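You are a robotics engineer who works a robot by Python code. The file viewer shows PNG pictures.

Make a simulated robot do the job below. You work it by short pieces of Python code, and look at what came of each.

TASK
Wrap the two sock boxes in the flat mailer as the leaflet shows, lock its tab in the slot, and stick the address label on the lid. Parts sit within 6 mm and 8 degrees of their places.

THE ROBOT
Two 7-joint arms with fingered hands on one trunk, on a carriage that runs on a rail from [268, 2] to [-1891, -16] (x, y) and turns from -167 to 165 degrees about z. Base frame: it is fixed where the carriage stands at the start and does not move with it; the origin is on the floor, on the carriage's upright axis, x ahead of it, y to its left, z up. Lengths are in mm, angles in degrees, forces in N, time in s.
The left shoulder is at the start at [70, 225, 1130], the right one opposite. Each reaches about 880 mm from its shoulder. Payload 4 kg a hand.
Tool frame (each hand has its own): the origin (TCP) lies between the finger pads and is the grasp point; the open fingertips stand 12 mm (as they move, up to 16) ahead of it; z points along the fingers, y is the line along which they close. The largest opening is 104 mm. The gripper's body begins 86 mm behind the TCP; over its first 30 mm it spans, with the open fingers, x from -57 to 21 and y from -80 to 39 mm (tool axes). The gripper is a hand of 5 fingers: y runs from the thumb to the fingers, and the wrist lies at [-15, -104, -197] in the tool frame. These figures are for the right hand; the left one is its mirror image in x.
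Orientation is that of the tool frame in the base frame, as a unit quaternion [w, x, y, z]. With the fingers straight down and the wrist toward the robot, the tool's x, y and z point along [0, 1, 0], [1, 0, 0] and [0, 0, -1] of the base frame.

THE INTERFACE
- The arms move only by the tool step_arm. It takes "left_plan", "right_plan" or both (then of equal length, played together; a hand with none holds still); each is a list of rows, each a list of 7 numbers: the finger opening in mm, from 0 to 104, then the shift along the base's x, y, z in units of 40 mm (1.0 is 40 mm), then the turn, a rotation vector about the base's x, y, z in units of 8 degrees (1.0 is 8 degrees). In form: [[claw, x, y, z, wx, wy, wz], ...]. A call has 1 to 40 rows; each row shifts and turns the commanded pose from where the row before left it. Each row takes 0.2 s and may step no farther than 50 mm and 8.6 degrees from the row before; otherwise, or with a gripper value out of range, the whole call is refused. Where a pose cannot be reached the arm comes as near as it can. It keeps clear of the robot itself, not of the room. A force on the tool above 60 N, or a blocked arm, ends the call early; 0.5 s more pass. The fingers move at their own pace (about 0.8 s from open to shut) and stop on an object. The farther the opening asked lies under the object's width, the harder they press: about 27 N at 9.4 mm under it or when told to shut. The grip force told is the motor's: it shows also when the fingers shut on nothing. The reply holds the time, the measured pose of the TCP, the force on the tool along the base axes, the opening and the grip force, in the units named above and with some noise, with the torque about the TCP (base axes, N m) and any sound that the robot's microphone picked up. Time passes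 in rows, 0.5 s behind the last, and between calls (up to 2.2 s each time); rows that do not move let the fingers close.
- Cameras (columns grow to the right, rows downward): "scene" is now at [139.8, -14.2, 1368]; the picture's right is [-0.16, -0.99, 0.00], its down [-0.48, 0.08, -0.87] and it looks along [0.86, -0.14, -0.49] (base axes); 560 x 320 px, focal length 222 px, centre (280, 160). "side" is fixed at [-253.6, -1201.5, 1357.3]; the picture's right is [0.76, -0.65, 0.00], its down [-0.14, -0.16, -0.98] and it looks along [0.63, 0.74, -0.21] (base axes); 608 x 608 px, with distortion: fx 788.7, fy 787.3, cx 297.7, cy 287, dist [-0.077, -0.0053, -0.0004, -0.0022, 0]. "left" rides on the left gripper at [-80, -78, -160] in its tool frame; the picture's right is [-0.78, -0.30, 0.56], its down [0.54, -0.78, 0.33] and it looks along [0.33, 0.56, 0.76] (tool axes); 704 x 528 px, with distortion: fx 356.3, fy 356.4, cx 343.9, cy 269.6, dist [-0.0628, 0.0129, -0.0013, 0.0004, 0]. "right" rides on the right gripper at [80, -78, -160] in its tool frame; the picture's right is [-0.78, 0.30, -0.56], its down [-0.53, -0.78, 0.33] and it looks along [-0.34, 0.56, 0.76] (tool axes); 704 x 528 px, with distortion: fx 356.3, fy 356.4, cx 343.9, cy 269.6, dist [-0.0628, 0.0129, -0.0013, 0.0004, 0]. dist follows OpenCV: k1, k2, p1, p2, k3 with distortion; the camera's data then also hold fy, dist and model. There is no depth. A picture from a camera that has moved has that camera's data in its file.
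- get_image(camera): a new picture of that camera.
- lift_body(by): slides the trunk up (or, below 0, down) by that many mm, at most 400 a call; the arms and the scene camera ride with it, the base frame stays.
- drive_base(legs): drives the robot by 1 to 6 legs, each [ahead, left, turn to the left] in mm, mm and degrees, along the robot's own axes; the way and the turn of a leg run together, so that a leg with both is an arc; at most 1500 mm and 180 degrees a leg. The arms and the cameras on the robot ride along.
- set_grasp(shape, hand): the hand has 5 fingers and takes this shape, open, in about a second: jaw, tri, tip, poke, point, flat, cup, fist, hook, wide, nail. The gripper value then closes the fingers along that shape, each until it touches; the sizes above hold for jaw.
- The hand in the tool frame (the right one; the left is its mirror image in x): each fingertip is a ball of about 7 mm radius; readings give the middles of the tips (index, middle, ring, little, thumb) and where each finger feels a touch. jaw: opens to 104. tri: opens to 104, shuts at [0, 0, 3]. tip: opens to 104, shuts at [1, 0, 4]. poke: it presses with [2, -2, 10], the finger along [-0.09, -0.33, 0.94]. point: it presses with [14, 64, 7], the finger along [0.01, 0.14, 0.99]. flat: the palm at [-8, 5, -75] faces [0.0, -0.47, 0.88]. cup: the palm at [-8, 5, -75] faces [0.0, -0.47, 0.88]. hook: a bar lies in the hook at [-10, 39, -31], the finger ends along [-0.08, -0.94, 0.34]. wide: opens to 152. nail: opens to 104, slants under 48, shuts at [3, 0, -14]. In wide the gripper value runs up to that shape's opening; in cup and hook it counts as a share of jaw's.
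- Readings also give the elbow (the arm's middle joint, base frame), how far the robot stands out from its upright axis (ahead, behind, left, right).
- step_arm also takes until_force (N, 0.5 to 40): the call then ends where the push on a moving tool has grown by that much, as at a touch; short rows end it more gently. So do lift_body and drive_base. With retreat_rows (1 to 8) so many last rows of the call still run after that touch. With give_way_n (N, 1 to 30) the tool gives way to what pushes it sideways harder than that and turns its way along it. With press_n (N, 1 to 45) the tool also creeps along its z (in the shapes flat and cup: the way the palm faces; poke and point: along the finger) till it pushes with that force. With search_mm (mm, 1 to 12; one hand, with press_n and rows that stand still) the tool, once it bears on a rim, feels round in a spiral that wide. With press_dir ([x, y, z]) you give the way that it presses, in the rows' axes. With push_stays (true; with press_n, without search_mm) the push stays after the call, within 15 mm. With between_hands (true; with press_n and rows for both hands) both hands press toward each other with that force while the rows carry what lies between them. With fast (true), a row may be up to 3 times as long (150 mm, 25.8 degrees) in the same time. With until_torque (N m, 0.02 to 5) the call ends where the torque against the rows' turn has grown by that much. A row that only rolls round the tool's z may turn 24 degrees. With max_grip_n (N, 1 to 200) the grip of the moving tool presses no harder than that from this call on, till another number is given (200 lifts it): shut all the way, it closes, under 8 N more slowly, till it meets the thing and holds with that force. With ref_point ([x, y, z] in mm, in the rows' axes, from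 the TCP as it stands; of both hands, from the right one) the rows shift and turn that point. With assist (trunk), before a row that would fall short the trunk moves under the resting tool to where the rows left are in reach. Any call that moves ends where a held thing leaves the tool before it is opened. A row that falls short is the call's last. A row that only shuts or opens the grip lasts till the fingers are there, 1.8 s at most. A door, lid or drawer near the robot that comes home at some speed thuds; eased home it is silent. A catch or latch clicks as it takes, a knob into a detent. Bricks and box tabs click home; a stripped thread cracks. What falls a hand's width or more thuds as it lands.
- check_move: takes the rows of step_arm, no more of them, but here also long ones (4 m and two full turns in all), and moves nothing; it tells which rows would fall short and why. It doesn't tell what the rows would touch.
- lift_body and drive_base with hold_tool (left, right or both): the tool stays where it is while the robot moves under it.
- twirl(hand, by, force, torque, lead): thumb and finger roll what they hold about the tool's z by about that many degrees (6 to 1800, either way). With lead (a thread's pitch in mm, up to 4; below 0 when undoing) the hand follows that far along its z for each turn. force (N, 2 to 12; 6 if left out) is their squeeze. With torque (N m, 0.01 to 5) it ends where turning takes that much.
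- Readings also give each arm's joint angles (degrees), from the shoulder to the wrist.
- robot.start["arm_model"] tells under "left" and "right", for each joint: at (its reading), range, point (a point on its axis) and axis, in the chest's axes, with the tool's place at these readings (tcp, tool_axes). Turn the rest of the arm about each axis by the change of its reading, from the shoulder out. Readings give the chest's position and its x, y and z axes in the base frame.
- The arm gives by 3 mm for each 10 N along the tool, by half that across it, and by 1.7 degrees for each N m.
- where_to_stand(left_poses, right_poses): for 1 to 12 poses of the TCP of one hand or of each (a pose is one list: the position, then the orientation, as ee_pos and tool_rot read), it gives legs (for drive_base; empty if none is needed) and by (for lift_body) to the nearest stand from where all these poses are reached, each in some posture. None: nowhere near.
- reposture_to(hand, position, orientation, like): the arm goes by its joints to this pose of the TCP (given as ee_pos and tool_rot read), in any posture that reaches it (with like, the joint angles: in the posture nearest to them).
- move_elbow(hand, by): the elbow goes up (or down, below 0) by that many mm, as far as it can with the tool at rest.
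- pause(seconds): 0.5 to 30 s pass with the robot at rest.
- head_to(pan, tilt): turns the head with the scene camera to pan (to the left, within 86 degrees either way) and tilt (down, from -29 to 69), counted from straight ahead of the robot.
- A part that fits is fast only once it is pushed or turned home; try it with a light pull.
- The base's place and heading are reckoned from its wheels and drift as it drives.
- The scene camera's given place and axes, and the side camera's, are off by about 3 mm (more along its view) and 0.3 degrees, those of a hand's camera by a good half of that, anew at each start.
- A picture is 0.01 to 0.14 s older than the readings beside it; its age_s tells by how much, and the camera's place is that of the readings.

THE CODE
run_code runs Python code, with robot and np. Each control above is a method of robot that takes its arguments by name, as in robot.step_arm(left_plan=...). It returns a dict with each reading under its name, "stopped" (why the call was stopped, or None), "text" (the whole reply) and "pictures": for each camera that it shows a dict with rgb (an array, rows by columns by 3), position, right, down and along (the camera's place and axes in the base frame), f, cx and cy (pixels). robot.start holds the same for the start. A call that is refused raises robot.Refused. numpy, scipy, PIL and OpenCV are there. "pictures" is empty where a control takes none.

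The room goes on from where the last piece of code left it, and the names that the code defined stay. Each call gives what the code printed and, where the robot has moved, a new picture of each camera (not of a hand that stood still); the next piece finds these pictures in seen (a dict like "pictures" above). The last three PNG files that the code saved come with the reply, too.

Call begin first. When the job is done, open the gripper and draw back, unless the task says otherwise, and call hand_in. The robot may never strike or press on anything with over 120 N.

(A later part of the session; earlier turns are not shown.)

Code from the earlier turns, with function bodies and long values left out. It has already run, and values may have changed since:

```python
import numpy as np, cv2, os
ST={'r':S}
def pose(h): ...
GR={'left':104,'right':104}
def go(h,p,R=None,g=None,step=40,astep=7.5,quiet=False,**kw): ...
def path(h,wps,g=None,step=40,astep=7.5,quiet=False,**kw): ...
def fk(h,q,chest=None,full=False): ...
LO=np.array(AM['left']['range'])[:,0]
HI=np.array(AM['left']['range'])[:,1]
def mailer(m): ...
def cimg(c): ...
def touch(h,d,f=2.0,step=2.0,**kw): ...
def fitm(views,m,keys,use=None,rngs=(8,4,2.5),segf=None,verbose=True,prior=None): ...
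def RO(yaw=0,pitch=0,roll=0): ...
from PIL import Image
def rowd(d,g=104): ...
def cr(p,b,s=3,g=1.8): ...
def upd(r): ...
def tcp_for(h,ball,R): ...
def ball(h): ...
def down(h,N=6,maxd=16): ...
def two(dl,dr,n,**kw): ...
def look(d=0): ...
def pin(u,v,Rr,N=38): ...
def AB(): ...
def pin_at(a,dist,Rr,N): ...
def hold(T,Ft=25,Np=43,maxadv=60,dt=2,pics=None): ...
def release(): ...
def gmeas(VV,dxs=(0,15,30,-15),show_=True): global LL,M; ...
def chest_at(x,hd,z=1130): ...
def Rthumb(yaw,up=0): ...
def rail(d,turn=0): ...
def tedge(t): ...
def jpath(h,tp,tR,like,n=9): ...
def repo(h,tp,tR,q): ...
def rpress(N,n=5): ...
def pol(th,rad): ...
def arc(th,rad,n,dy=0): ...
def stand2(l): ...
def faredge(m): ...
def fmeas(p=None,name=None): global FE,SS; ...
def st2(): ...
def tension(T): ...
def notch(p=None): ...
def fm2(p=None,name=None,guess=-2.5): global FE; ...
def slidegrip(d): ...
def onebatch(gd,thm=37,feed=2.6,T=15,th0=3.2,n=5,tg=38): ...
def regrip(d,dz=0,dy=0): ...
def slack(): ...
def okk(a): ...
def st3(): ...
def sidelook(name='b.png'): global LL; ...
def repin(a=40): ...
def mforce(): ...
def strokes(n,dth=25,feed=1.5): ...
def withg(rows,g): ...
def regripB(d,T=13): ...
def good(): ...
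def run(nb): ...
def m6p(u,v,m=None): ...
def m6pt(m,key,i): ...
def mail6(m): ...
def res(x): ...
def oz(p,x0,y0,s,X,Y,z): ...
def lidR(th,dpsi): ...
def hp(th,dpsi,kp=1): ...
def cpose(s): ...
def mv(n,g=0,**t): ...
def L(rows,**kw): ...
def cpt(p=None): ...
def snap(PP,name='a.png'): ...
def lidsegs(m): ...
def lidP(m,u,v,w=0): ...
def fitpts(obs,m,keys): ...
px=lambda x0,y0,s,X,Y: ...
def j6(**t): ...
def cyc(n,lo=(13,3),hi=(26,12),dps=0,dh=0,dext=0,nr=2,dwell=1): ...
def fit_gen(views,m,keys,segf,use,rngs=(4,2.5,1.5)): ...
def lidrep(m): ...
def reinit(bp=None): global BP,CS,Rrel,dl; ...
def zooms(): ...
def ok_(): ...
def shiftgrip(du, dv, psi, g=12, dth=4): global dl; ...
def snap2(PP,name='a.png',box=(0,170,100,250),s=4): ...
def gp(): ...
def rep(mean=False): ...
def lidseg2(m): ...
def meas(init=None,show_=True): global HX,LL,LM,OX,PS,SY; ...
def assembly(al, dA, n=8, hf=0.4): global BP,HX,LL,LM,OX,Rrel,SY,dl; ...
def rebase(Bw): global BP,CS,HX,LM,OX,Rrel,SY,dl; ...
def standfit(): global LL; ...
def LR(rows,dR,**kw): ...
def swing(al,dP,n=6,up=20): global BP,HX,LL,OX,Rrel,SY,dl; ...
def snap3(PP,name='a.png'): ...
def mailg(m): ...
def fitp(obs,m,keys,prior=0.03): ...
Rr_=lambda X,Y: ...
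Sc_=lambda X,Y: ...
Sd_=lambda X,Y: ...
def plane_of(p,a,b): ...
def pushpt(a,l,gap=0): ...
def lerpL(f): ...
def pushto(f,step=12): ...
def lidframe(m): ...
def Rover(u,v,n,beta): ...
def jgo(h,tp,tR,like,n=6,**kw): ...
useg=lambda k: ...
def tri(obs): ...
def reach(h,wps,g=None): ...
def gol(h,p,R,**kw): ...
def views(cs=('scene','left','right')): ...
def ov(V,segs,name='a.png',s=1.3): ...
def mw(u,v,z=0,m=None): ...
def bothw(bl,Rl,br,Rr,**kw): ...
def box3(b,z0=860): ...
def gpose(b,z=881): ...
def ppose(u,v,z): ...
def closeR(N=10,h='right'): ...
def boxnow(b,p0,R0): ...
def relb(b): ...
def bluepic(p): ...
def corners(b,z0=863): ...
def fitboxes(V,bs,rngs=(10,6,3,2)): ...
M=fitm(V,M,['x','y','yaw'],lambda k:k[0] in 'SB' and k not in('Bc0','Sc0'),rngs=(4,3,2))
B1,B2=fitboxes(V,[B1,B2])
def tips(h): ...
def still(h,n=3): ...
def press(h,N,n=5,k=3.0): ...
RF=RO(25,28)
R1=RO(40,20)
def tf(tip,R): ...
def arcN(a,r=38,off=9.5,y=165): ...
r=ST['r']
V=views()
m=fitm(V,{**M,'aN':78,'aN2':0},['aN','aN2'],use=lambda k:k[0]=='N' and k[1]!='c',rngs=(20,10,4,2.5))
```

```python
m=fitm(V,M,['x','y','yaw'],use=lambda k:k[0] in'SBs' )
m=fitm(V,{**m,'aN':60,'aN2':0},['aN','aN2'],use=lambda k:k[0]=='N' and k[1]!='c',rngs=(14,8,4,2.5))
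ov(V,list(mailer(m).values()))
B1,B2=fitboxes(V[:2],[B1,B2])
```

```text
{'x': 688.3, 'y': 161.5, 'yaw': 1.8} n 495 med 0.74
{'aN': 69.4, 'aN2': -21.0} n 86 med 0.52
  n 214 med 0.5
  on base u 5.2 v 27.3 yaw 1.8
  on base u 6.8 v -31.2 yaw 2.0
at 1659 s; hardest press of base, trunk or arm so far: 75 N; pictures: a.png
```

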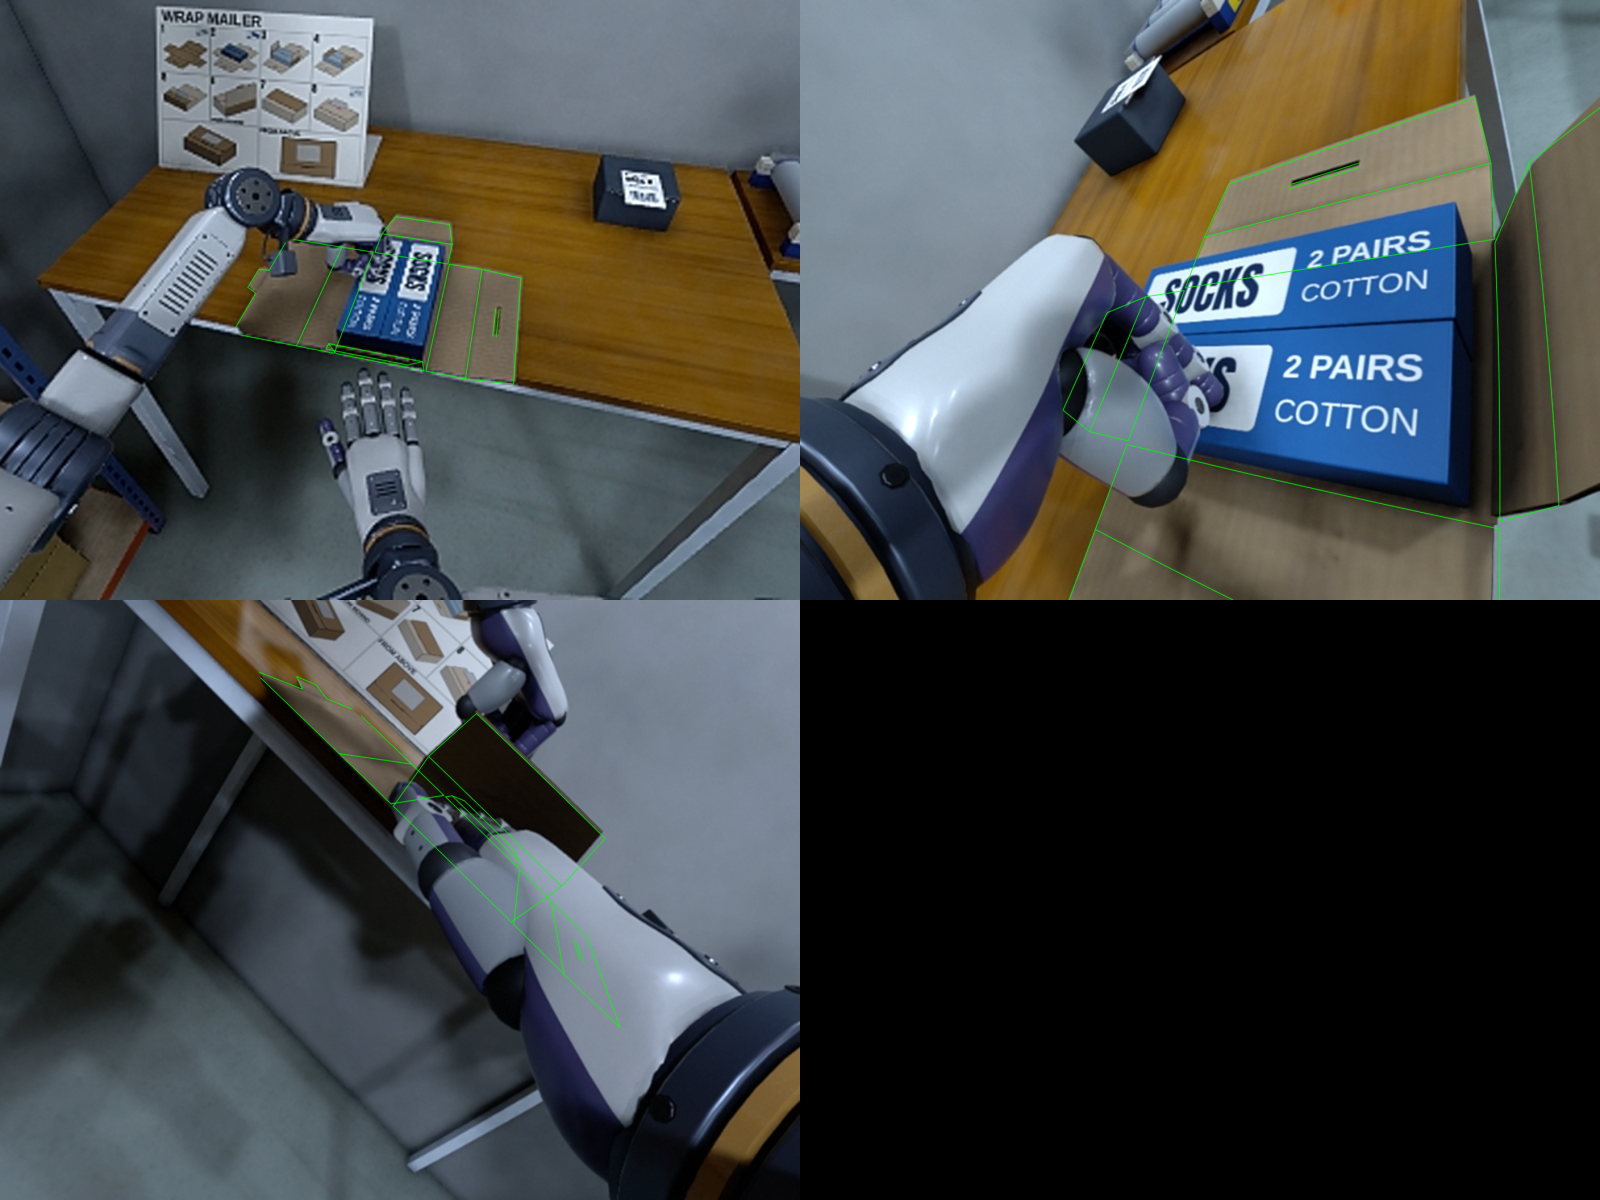

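```python
M.update({k:m[k] for k in('x','y','yaw','aN','aN2')})
w=[(tf((520,120,905),RF),RF),(tf((560,30,960),R1),R1),(np.array([660,-40,1000.]),RO(50,5))]
assert reach('right',w); path('right',w)
r=upd(robot.set_grasp(shape='poke',hand='right'))
p,R=pose('left'); go('left',p+[0,0,40],R,quiet=True)
Rl=RO(-70,24)
gol('left',tcp_for('left',mw(10,110,70),Rl),Rl,quiet=True)
Rr=RO(55,0)
gol('right',tcp_for('right',mw(215,20,110),Rr),Rr)
still('right',3); V=views()
m=fitm(V,M,['x','y','yaw'],use=lambda k:k[0] in'SBsF' and k[1]!='c')
m=fitm(V,m,['aN','aN2','aF','aF2'],use=lambda k:k[0] in'NF' and k[1]!='c')
M.update(m); B1,B2=fitboxes(V,[B1,B2])
ov(V,list(mailer(m).values())+box3(B1,863)+box3(B2,863)); print(ST['r']['right_joint angles'],ST['r']['left_joint angles'])
```

```text
t=1662.4 stopped=None
  right p=[659.3, -41.8, 1002.2] q=[0.015, 0.34, 0.939, 0.04] F=[0.2, -0.1, 0.8] T=[-0.02, -0.02, 0.0] gap=0.0 gf=0.1
  left_touch: [[-7.2, -5.7, 8.0], None, None, None, None]
right hand would fall short: row 8, 9 (row 8: the arm is stretched; short by 28.0 mm and 1.0 degrees; no clear posture reaches the last pose from here; with assist the robot looks for a place from which the rows are in reach)
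right fingertips at the last pose, as now bent (base frame): [[904.0, 190.0, 970.0], [909.0, 180.0, 1020.0], [921.0, 168.0, 1029.0], [930.0, 159.0, 1035.0], [898.0, 189.0, 1014.0]]
Traceback (most recent call last):
  File "code223", line 10, in <module>
    gol('right',tcp_for('right',mw(215,20,110),Rr),Rr)
    ~~~^^^^^^^^^^^^^^^^^^^^^^^^^^^^^^^^^^^^^^^^^^^^^^^
  File "code196", line 3, in gol
    assert reach(h,[(p,R)],kw.get('g')); return go(h,p,R,**kw)
           ~~~~~^^^^^^^^^^^^^^^^^^^^^^^
AssertionError
at 1665 s; hardest press of base, trunk or arm so far: 75 N; pictures: scene, right, left, side
```

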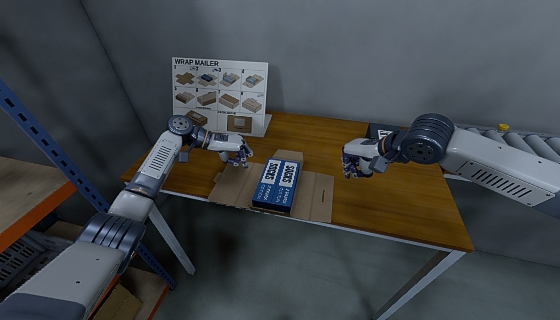

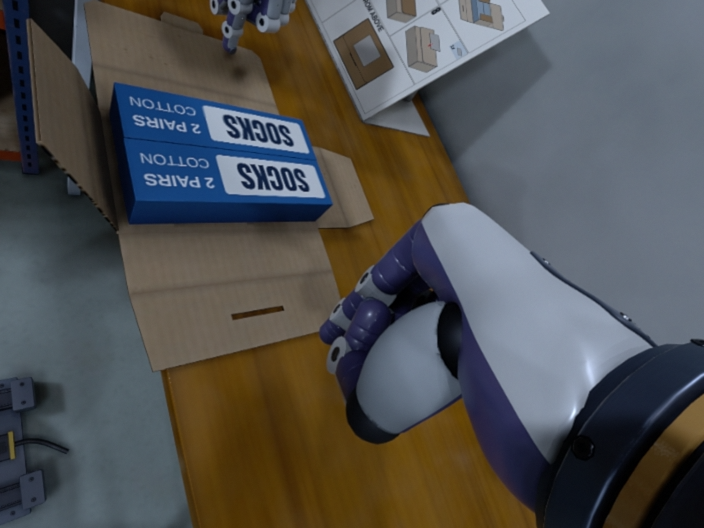

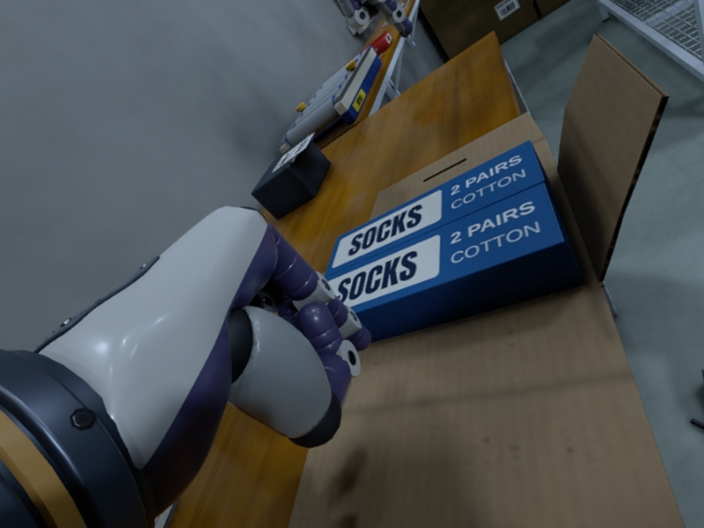

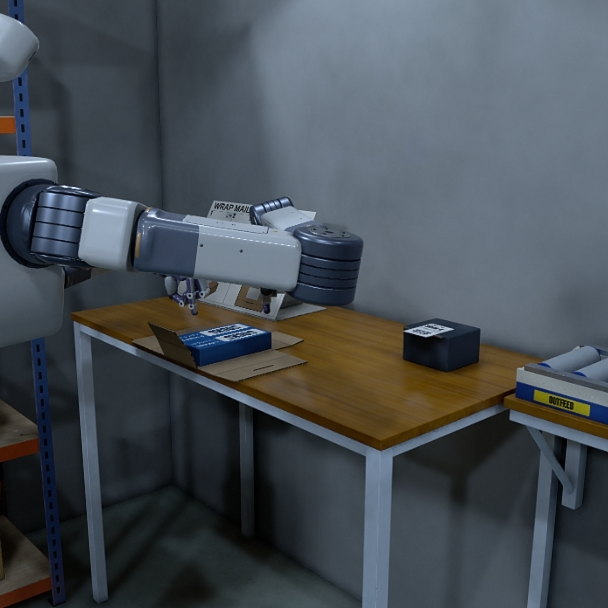

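```python
def railh(d,turn=0,hold='both'):
    hd=np.radians(ST['r']['robot x, y, heading'][2]-0.5)
    r=upd(robot.drive_base(legs=[[float(d*np.cos(hd)),float(-d*np.sin(hd)),turn]],hold_tool=hold)); print(r['stopped'],r['robot x, y, heading'],r['chest position'],r['left_joint angles'],r['right_joint angles']); return r
railh(90)
Rr=RO(50,0)
gol('right',tcp_for('right',mw(215,20,110),Rr),Rr)
still('right',3); V=views()
m=fitm(V,M,['x','y','yaw'],use=lambda k:k[0] in'SBsF' and k[1]!='c')
m=fitm(V,m,['aN','aN2','aF','aF2'],use=lambda k:k[0] in'NF' and k[1]!='c')
M.update(m); B1,B2=fitboxes(V,[B1,B2])
ov(V,list(mailer(m).values())+box3(B1,863)+box3(B2,863)); print(ST['r']['right_joint angles'],ST['r']['left_joint angles'])
```

```text
None [173.7, -0.3, 11.4] [174.9, 1.7, 1218.0] [34.5, 31.1, -18.7, 82.9, 93.8, -81.4, -63.6] [71.6, 61.0, -75.0, 130.5, 59.9, -58.8, 35.0]
t=1670.6 stopped=None
  right p=[901.9, 185.6, 974.0] q=[0.002, 0.343, 0.939, 0.0] F=[-0.1, 0.6, 0.0] T=[0.02, 0.02, -0.03] gap=0.0 gf=0.1
{'x': 688.5, 'y': 160.9, 'yaw': 1.6} n 409 med 0.71
{'aN': 64.9, 'aN2': -4.2, 'aF': -0.2, 'aF2': -2.8} n 174 med 0.47
  n 294 med 0.34
  on base u 3.2 v 31.4 yaw 0.3
  on base u 4.0 v -26.4 yaw 0.1
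[80.4, 0.6, -74.0, 37.7, 73.5, -54.9, -3.6] [34.4, 31.0, -18.8, 82.8, 93.8, -81.3, -63.7]
at 1671 s; hardest press of base, trunk or arm so far: 75 N; pictures: scene, right, side, a.png
```

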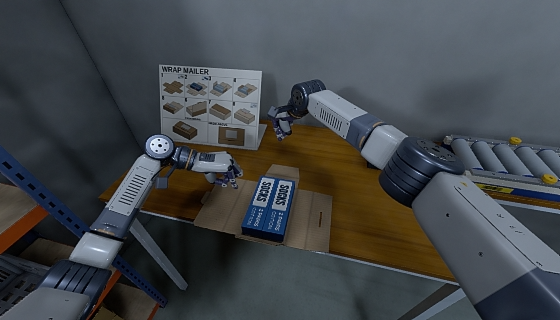

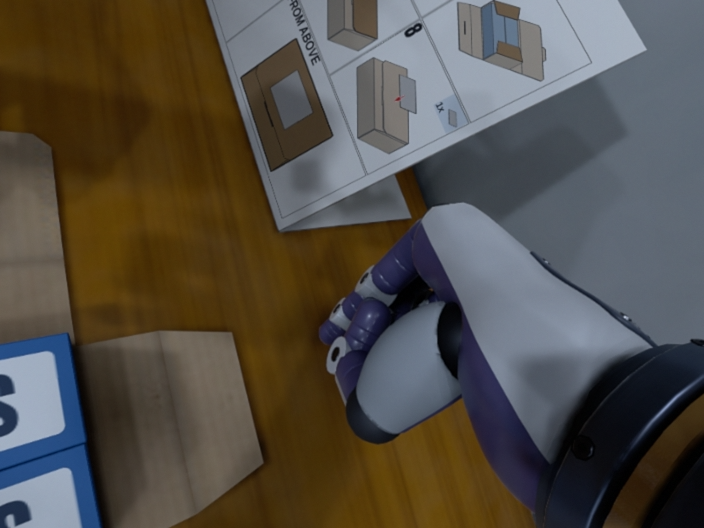

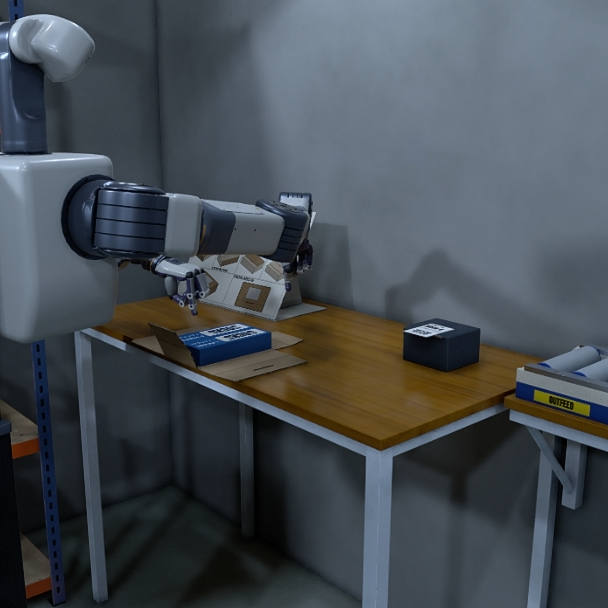

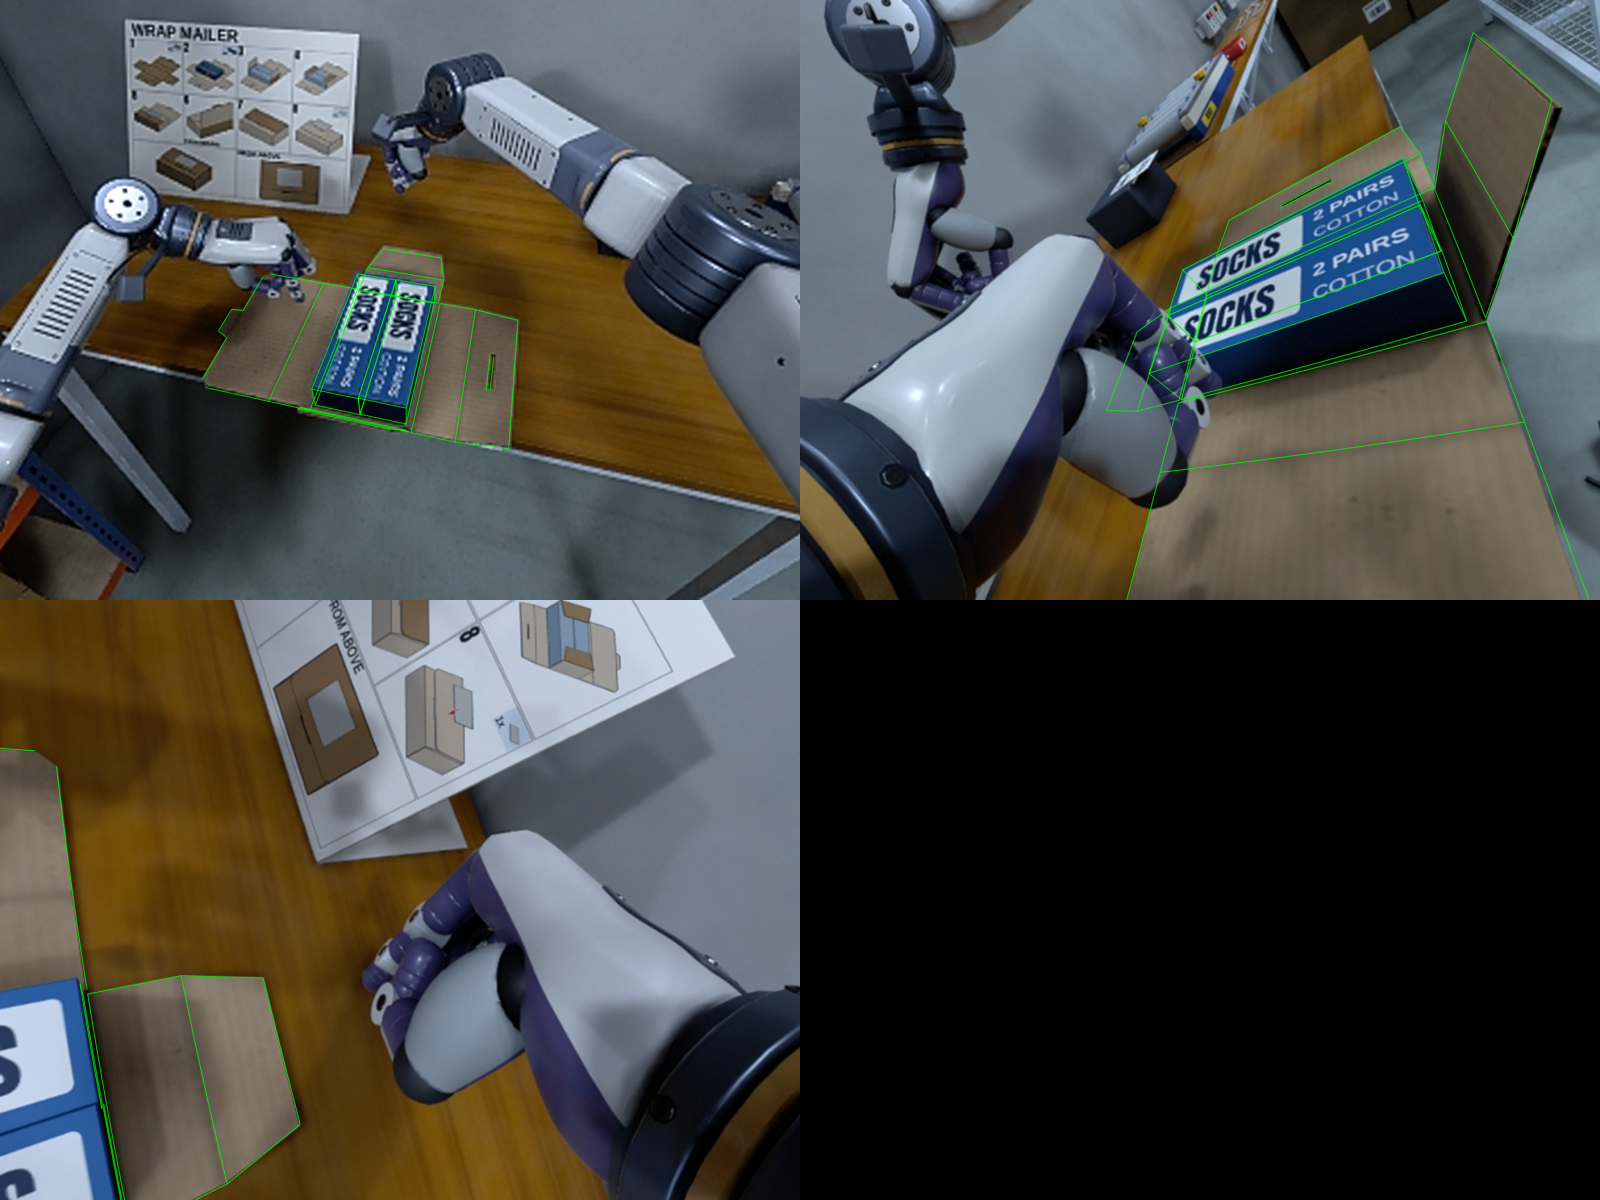

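```python
Rl=RO(-70,24)
gol('left',tcp_for('left',mw(20,84,25),Rl),Rl,quiet=True)
touch('left',(0,0,-18),2.0); press('left',7)
Rr=RO(35,-5)
gol('right',tcp_for('right',mw(216,25,25),Rr),Rr); print(ST['r']['right_joint angles'])
touch('right',(0,0,-20),1.5); print(still('right',3),ball('right'),ST['r'].get('right_touch'))
```

```text
t=1675.0 stopped=stopped in row 9 (left hand): the force on the tool changed by as much as was asked; the commanded pose now lies on the row's line, as far along as the tool got
  left p=[707.5, 248.0, 872.2] q=[0.203, 0.964, 0.168, 0.037] F=[-1.0, 1.8, 1.8] T=[-0.02, 0.01, -0.01] gap=0.0 gf=0.1
  left_touch: [[-2.4, -2.5, 8.8], None, None, None, None]
  press left [-2.1, -1.3, 7.4] [699.3 255.1 871.2]
t=1682.5 stopped=None
  right p=[905.3, 191.0, 887.4] q=[-0.022, 0.462, 0.886, -0.036] F=[-0.1, -0.1, -0.4] T=[0.02, -0.01, 0.0] gap=0.0 gf=0.1
  left_touch: [[-6.9, -8.5, 6.6], None, None, None, None]
[76.6, -14.8, -71.7, 9.0, 66.6, -48.4, 0.3]
t=1685.5 stopped=stopped in row 10 (right hand): the force on the tool changed by as much as was asked; the commanded pose now lies on the row's line, as far along as the tool got
  right p=[902.8, 190.6, 871.2] q=[-0.021, 0.462, 0.886, -0.036] F=[-0.2, -0.3, 0.2] T=[-0.01, 0.02, -0.05] gap=0.0 gf=0.1
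  left_touch: [[-4.6, 0.1, 10.2], None, None, None, None]
  right_touch: [[5.1, 3.0, 10.5], None, None, None, None]
[-0.2 -0.2  1.3] [901.9 191.8 868.4] [[4.4, 3.2, 10.9], None, None, None, None]
at 1687 s; hardest press of base, trunk or arm so far: 75 N; pictures: scene, right, left, side
```

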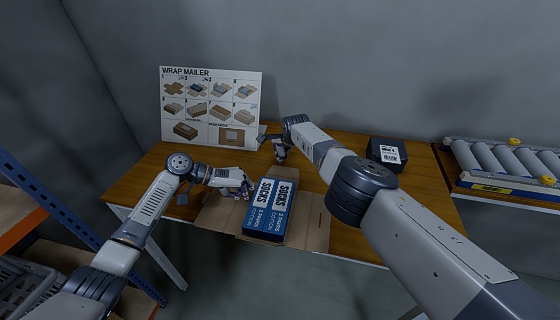

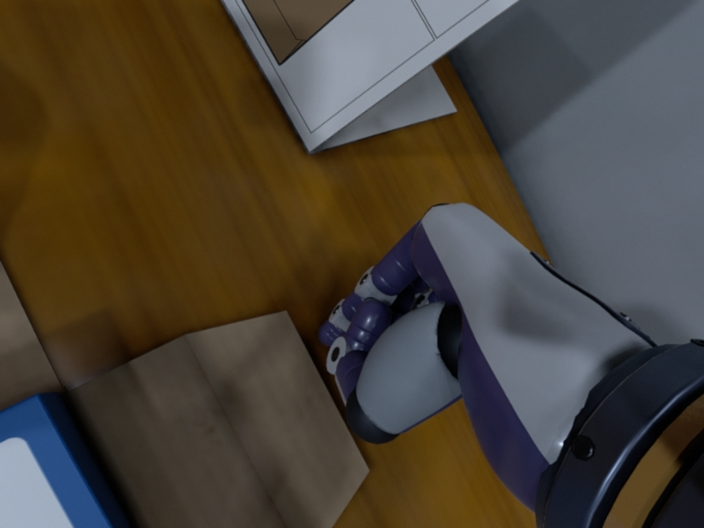

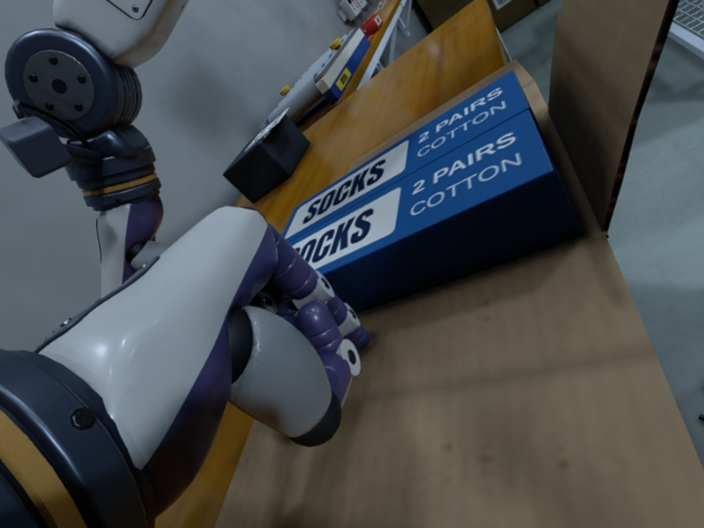

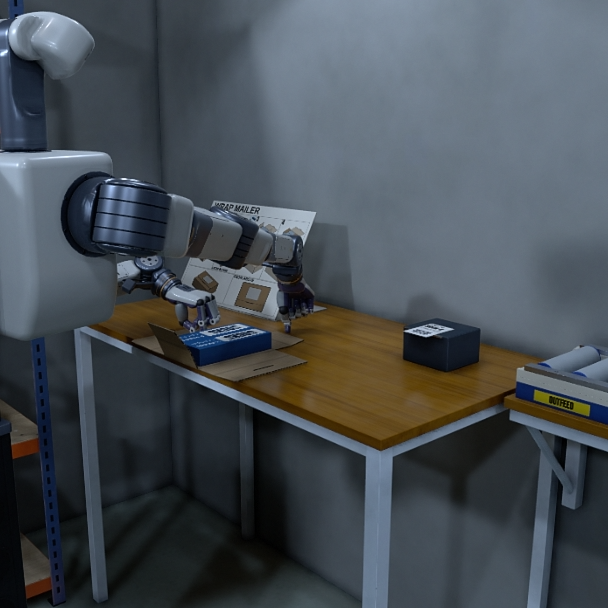

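```python
two((0,0,12),(0,0,12),2)
railh(25,7)
still('right',2); V=views()
m=fitm(V,M,['x','y','yaw'],use=lambda k:k[0] in'SBsF' and k[1]!='c'); M.update(m)
Rl=RO(-70,32)
gol('left',tcp_for('left',mw(20,84,22),Rl),Rl,quiet=True)
touch('left',(0,0,-18),2.0); press('left',6)
gol('right',tcp_for('right',mw(214,25,20),Rr),Rr); print(ST['r']['right_joint angles'])
touch('right',(0,0,-20),1.5); print(still('right',3),ball('right'),ST['r'].get('right_touch'),ST['r']['left_wrist_force'],ball('left'))
```

```text
t1687.4 None L[707.7, 249.3, 884.2] F[0.3, 0.7, -0.6] | R[902.4, 188.6, 882.6] F[-0.7, 0.2, 0.0] tip[1.6, 0.3, 2.8] j2 -10
None [199.7, 0.6, 18.5] [198.2, 1.6, 1222.5] [35.1, 21.5, -25.9, 77.6, 88.6, -78.6, -69.1] [72.3, 11.7, -79.4, 52.3, 57.2, -55.7, 28.6]
{'x': 688.3, 'y': 160.9, 'yaw': 2.0} n 297 med 0.96
t=1693.1 stopped=stopped in row 9 (left hand): the force on the tool changed by as much as was asked; the commanded pose now lies on the row's line, as far along as the tool got
  left p=[706.8, 247.0, 871.0] q=[0.271, 0.947, 0.167, 0.05] F=[0.7, -0.2, 1.6] T=[0.01, -0.02, 0.02] gap=0.0 gf=0.1
  left_touch: [[-1.9, -2.3, 7.8], None, None, None, None]
  press left [-1.0, 0.7, 6.2] [705.5 243.6 867.7]
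t=1697.7 stopped=None
  right p=[902.6, 191.0, 882.7] q=[-0.019, 0.462, 0.886, -0.038] F=[0.4, 0.3, 0.9] T=[-0.02, 0.01, 0.0] gap=0.0 gf=0.1
  left_touch: [[-3.2, -0.2, 9.3], None, None, None, None]
[72.3, 11.3, -79.4, 52.0, 57.2, -55.7, 28.6]
t=1699.9 stopped=stopped in row 9 (right hand): the force on the tool changed by as much as was asked; the commanded pose now lies on the row's line, as far along as the tool got
  right p=[902.2, 190.0, 870.4] q=[-0.019, 0.462, 0.886, -0.038] F=[0.5, -0.4, 0.7] T=[-0.01, 0.03, -0.04] gap=0.0 gf=0.1
  left_touch: [[-2.3, -3.2, 8.0], None, None, None, None]
  right_touch: [[4.4, 2.7, 10.6], None, None, None, None]
[-0.3 -0.1  1.6] [902.7 192.7 866.7] [[5.4, 4.0, 10.0], None, None, None, None] [0.3, -1.6, 3.3] [705.8 245.7 868.7]
at 1701 s; hardest press of base, trunk or arm so far: 75 N; pictures: scene, left, side
```

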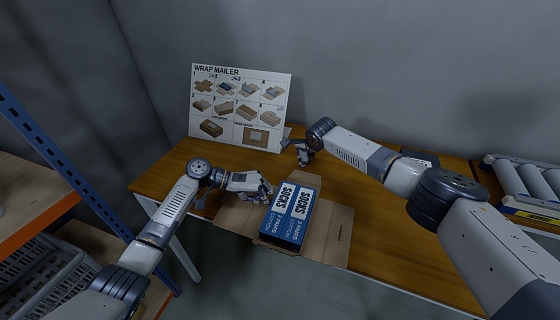

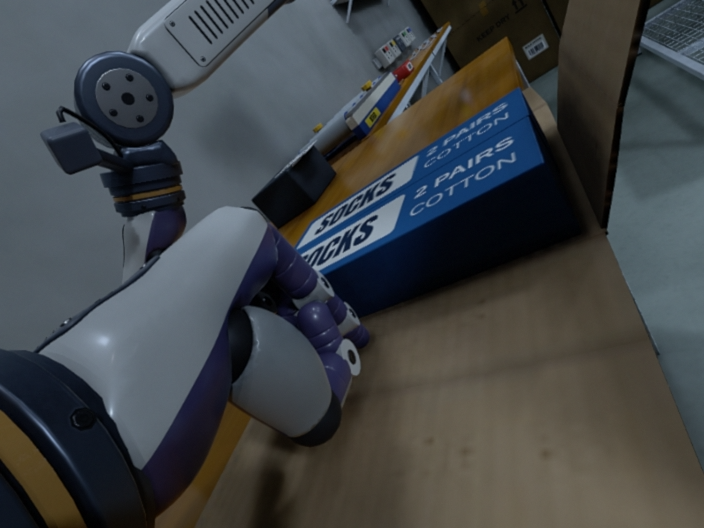

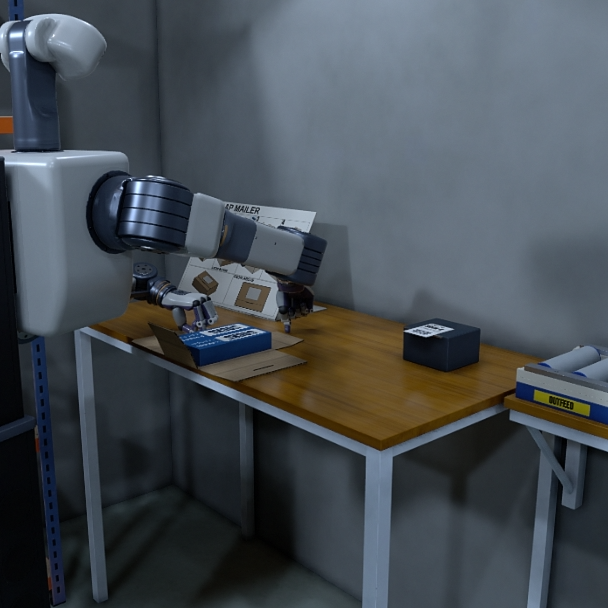

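```python
press('left',7)
def stp(h,d,n=1,ns=3):
    upd(robot.step_arm(**{h+'_plan':[rowd(np.array(d,float)/n,GR[h])]*n})); F=still(h,ns)
    print('  ',F,ball(h).round(1),ST['r'].get(h+'_touch',[None])[0]); return F
F=stp('right',(-5,0,0),3)
for i in range(9):
    F=stp('right',(-1.2,0,0))
    if F[0]>1.8: break
```

```text
press left [-3.2, 1.3, 7.2] [705.8 243.6 867.7]
   [-0.1 -0.3 -0.3] [894.7 192.2 870.2] [4.6, 4.8, 11.4]
   [-0.1 -0.4  0.2] [893.1 192.1 869.5] [4.6, 4.8, 11.4]
   [-0.2  0.   0.4] [893.4 191.2 870.4] [4.6, 4.8, 11.4]
   [-0.1  0.1 -0.1] [892.4 192.9 870. ] [4.6, 4.8, 11.4]
   [0.5 0.1 0.2] [889.8 192.9 869.7] [4.6, 4.8, 11.4]
   [ 0.1 -0.1  0.2] [891.1 193.1 867.4] [3.9, -5.6, 8.4]
   [-0.  -0.5  1.5] [890.2 193.  867.7] [5.0, 3.2, 10.7]
   [ 0.7 -0.2  1. ] [890.  192.5 869.1] [3.1, 0.8, 10.0]
   [1.7 0.1 2.6] [889.5 192.2 868.5] [4.2, 1.1, 8.5]
   [ 1.1 -0.4  2.9] [885.9 193.7 867.8] [3.1, -0.5, 8.0]
at 1723 s; hardest press of base, trunk or arm so far: 75 N; pictures: scene, right, side
```

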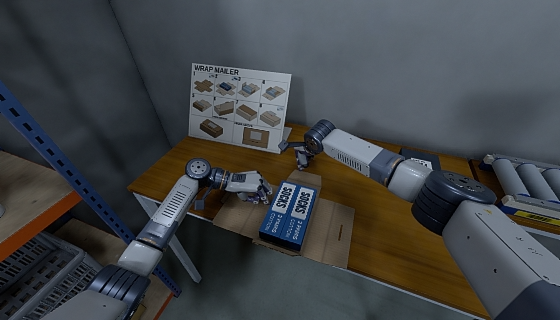

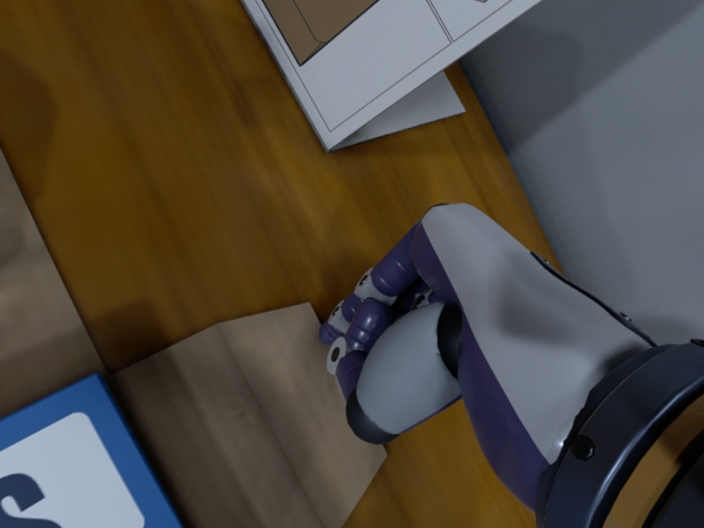

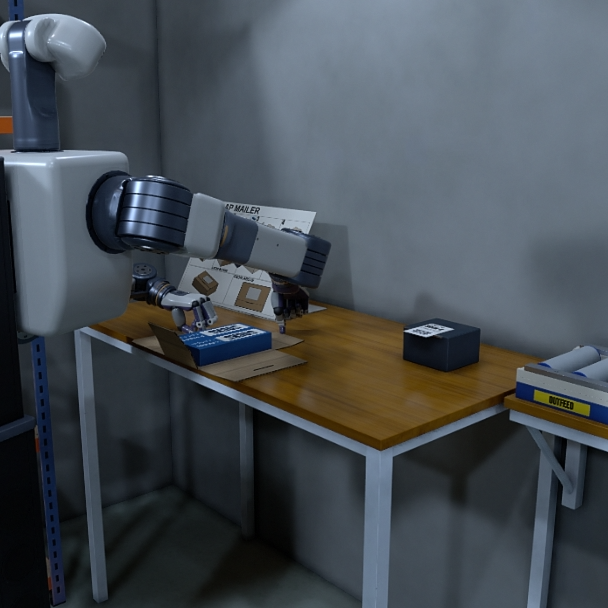

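```python
p,R=pose('right'); go('right',p+[12,0,35],R,quiet=True)
r=upd(robot.set_grasp(shape='nail',hand='right'))
for g in(46,36,26):
    GR['right']=g; still('right',4); print(g,ST['r']['right_fingertips'],ST['r']['right_finger_gap'])
V=views()
m=fitm(V,M,['x','y','yaw'],use=lambda k:k[0] in'SBsF' and k[1]!='c'); M.update(m)
Image.fromarray(np.hstack([cr(V[2][1],(250,180,520,480),3,1.5),cv2.resize(cr(V[1][1],(0,100,270,400),3,1.5),(810,900))])).save('a.png')
```

```text
46 [[1.9, 29.8, -14.2], [-9.3, -4.0, -46.4], [-25.4, -7.0, -55.0], [-36.5, -8.1, -61.9], [1.0, -30.3, -14.6]] 44.4
36 [[1.9, 25.1, -13.6], [-9.3, -4.0, -46.4], [-25.4, -7.0, -55.0], [-36.5, -8.1, -61.9], [1.0, -26.1, -14.0]] 35.1
26 [[2.3, 19.7, -13.1], [-9.3, -4.0, -46.4], [-25.4, -7.0, -55.0], [-36.5, -8.1, -61.9], [2.1, -20.6, -15.1]] 25.5
{'x': 689.1, 'y': 160.5, 'yaw': 1.8} n 351 med 0.74
at 1730 s; hardest press of base, trunk or arm so far: 75 N; pictures: scene, right, side, a.png
```

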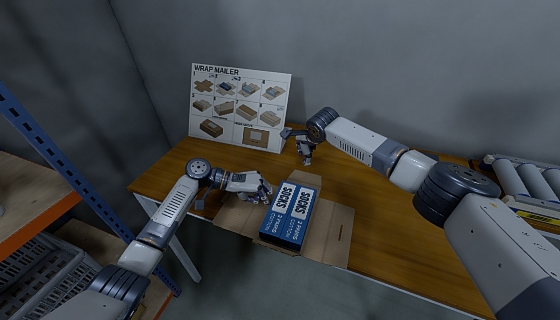

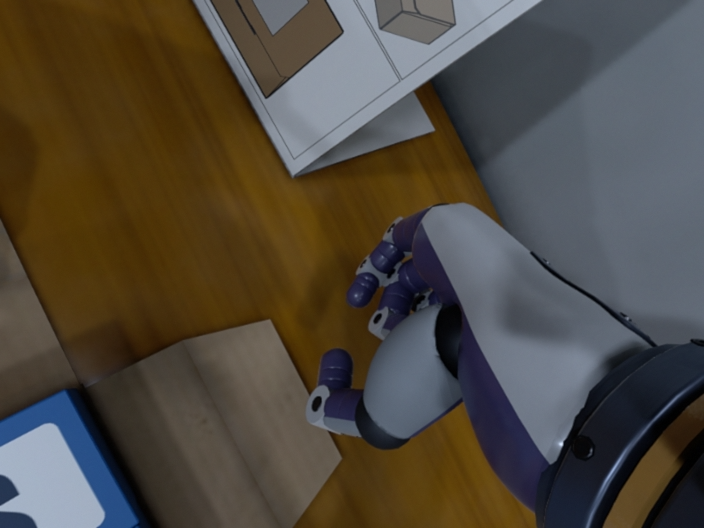

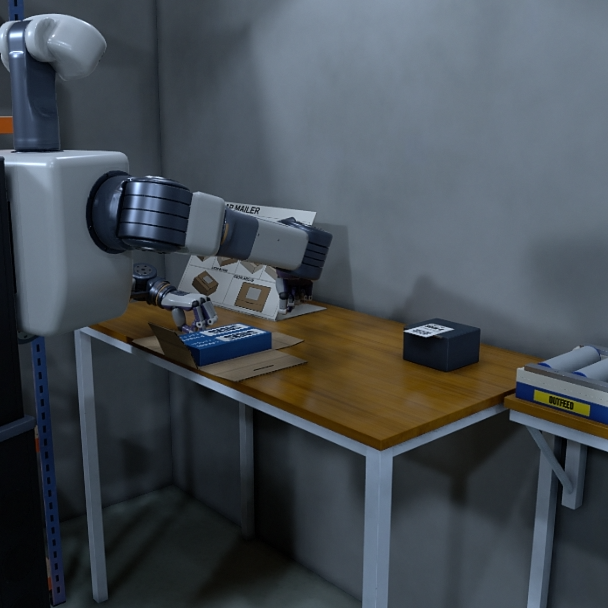

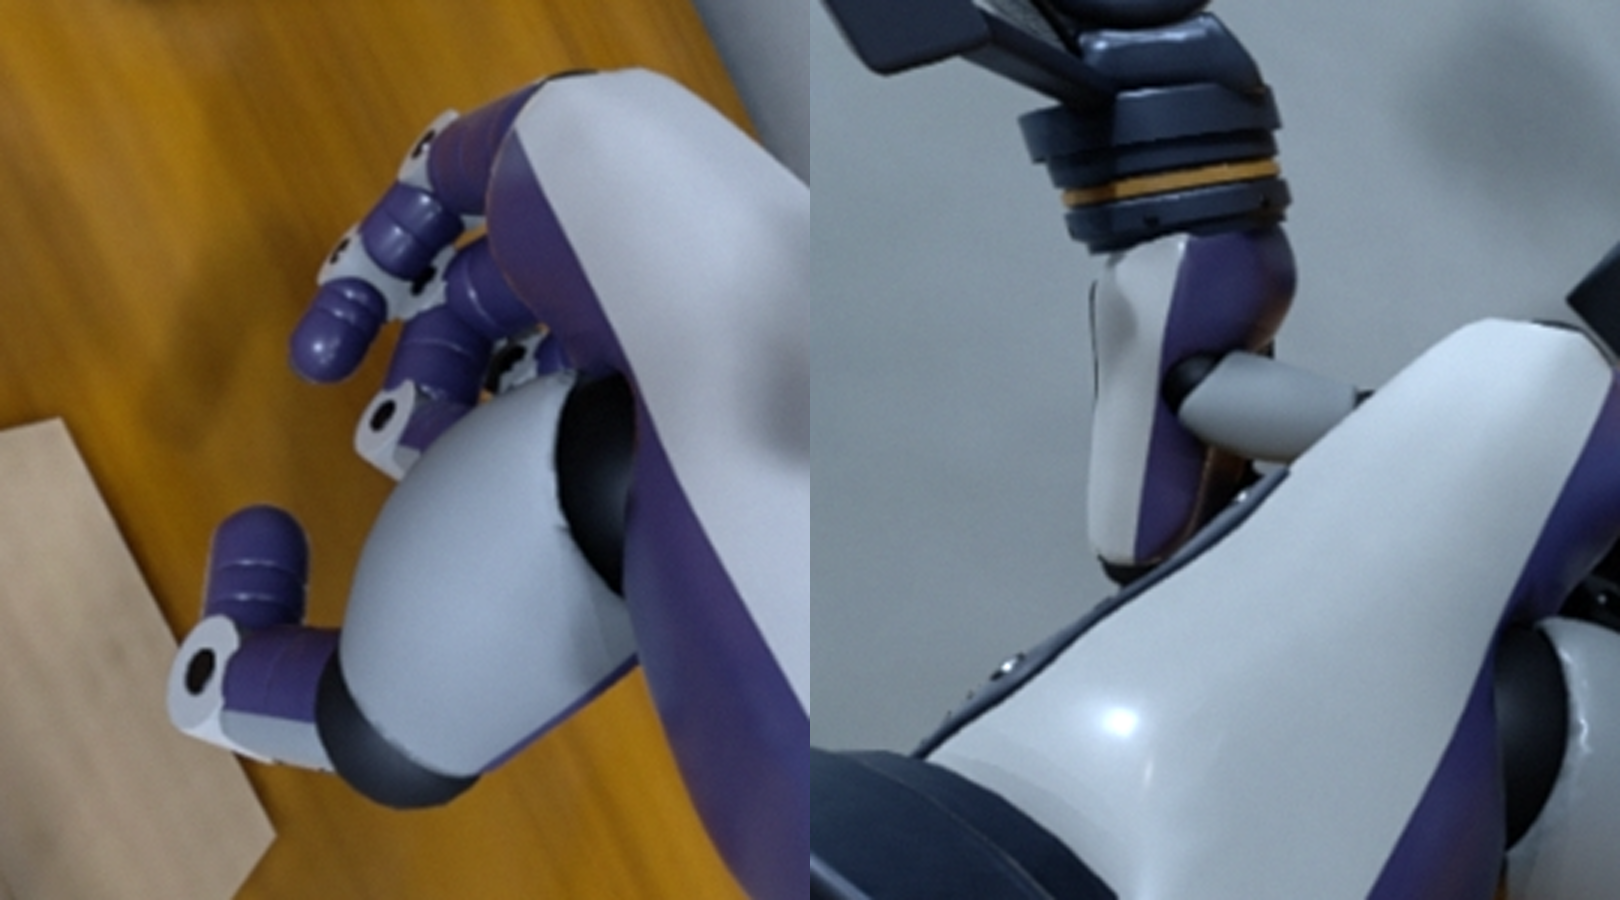

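```python
GR['right']=38; still('right',3)
def tcpb(h,b,R,i=0): return np.array(b,float)-R@np.array(ST['r'][h+'_fingertips'][i])
Rr=RO(20,-11)
gol('right',tcpb('right',mw(219,20,20),Rr),Rr); print(ST['r']['right_joint angles'],tips('right'))
touch('right',(0,0,-20),1.5); print(still('right',3),tips('right')[[0,4]],ST['r'].get('right_touch'),ST['r']['left_wrist_force'])
def drag(h,d,n,N=2.5,pd=(0,0,-1),**kw):
    r=upd(robot.step_arm(**{h+'_plan':[rowd(np.array(d,float)/n,GR[h])]*n},press_n=N,press_dir=list(map(float,pd)),**kw))
    print('  ',r['stopped'],r[h+'_wrist_force'],tips(h)[0],r.get(h+'_touch'),ST['r']['left_wrist_force'])
drag('right',(-7,0,0),6)
```

```text
t=1731.7 stopped=None
  right p=[881.9, 176.7, 871.8] q=[-0.056, 0.571, 0.815, -0.076] F=[0.4, 0.0, 0.0] T=[0.01, -0.02, -0.01] gap=37.3 gf=0.0
  left_touch: [[-2.3, 0.6, 7.8], None, None, None, None]
[71.3, 10.8, -78.6, 54.3, 52.5, -66.0, 45.5] [[908.2 187.6 880.2]
 [889.6 169.4 918.1]
 [893.9 153.8 927. ]
 [897.9 143.4 934. ]
 [859.2 169.8 891.6]]
t=1734.1 stopped=stopped in row 9 (right hand): the force on the tool changed by as much as was asked; the commanded pose now lies on the row's line, as far along as the tool got
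  right p=[880.6, 176.2, 859.1] q=[-0.056, 0.57, 0.816, -0.076] F=[-0.2, -0.1, 0.3] T=[0.01, -0.01, 0.02] gap=37.3 gf=0.0
  left_touch: [[-1.5, 0.2, 8.3], None, None, None, None]
[ 0.   0.2 -0. ] [[907.  186.4 869. ]
 [858.  169.2 878.7]] [[3.1, -0.5, 8.0], None, None, None, None] [-1.5, -0.2, 3.0]
   None [1.1, 0.0, 3.6] [900.7 188.2 868.7] [[3.5, 31.2, -8.5], None, None, None, None] [-1.1, -0.4, 2.6]
at 1736 s; hardest press of base, trunk or arm so far: 75 N; pictures: scene, right, side
```

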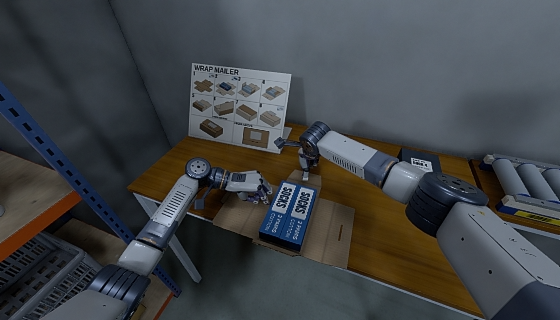

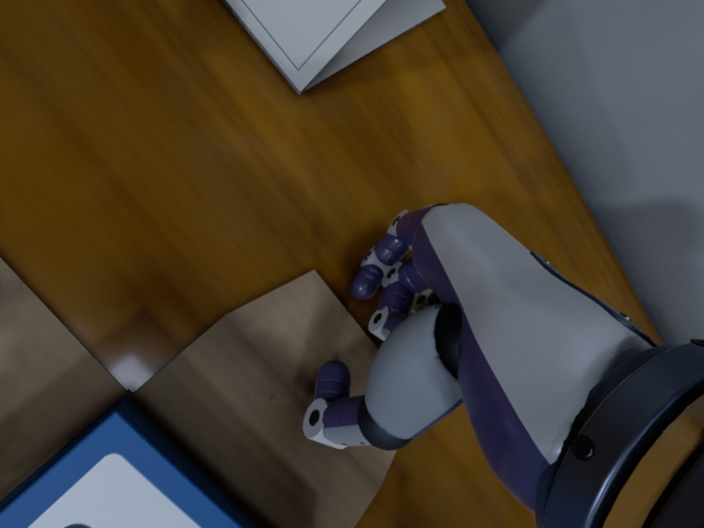

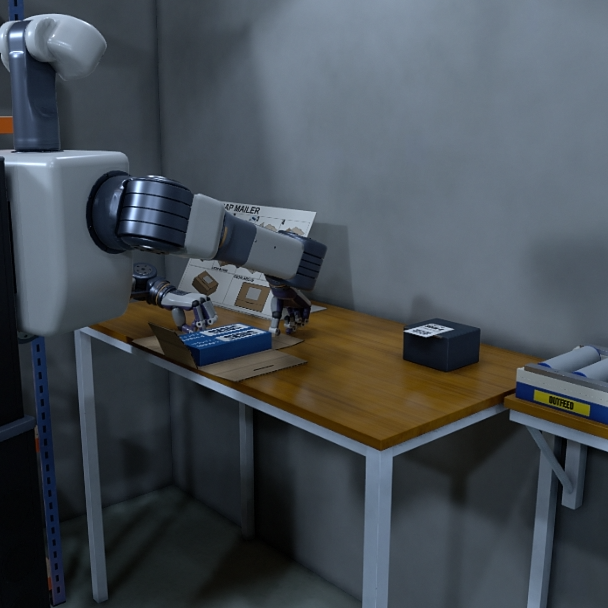

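```python
def hold(h,N=7,pd=(0,0,-1),n=5):
    r=upd(robot.step_arm(**{h+'_plan':[rowd((0,0,0),GR[h])]*n},press_n=N,press_dir=list(map(float,pd)),push_stays=True)); print('  hold',h,r['stopped'],r[h+'_wrist_force'],tips(h)[0])
hold('left',7)
drag('right',(-4,0,0),4)
drag('right',(-3,0,0),4)
drag('right',(-3,0,0),4)
p=cimg('right'); Image.fromarray(cr(p,(260,220,440,380),5,1.8)).save('a.png')
```

```text
hold left None [-1.1, -0.3, 6.7] [706.2 245.  866.7]
   None [1.1, 0.5, 2.7] [896.7 189.5 867.3] [[4.1, 32.3, -6.7], None, None, None, None] [-2.0, 0.8, 6.6]
   None [0.0, 0.2, 2.7] [892.3 189.5 866.1] [[3.8, 30.2, -7.9], None, None, None, None] [-0.8, 0.9, 6.9]
   None [2.0, 0.3, 3.3] [890.2 188.1 866.6] [[3.0, 30.1, -7.2], None, None, None, None] [-0.3, 0.6, 7.5]
at 1742 s; hardest press of base, trunk or arm so far: 75 N; pictures: scene, right, side, a.png
```

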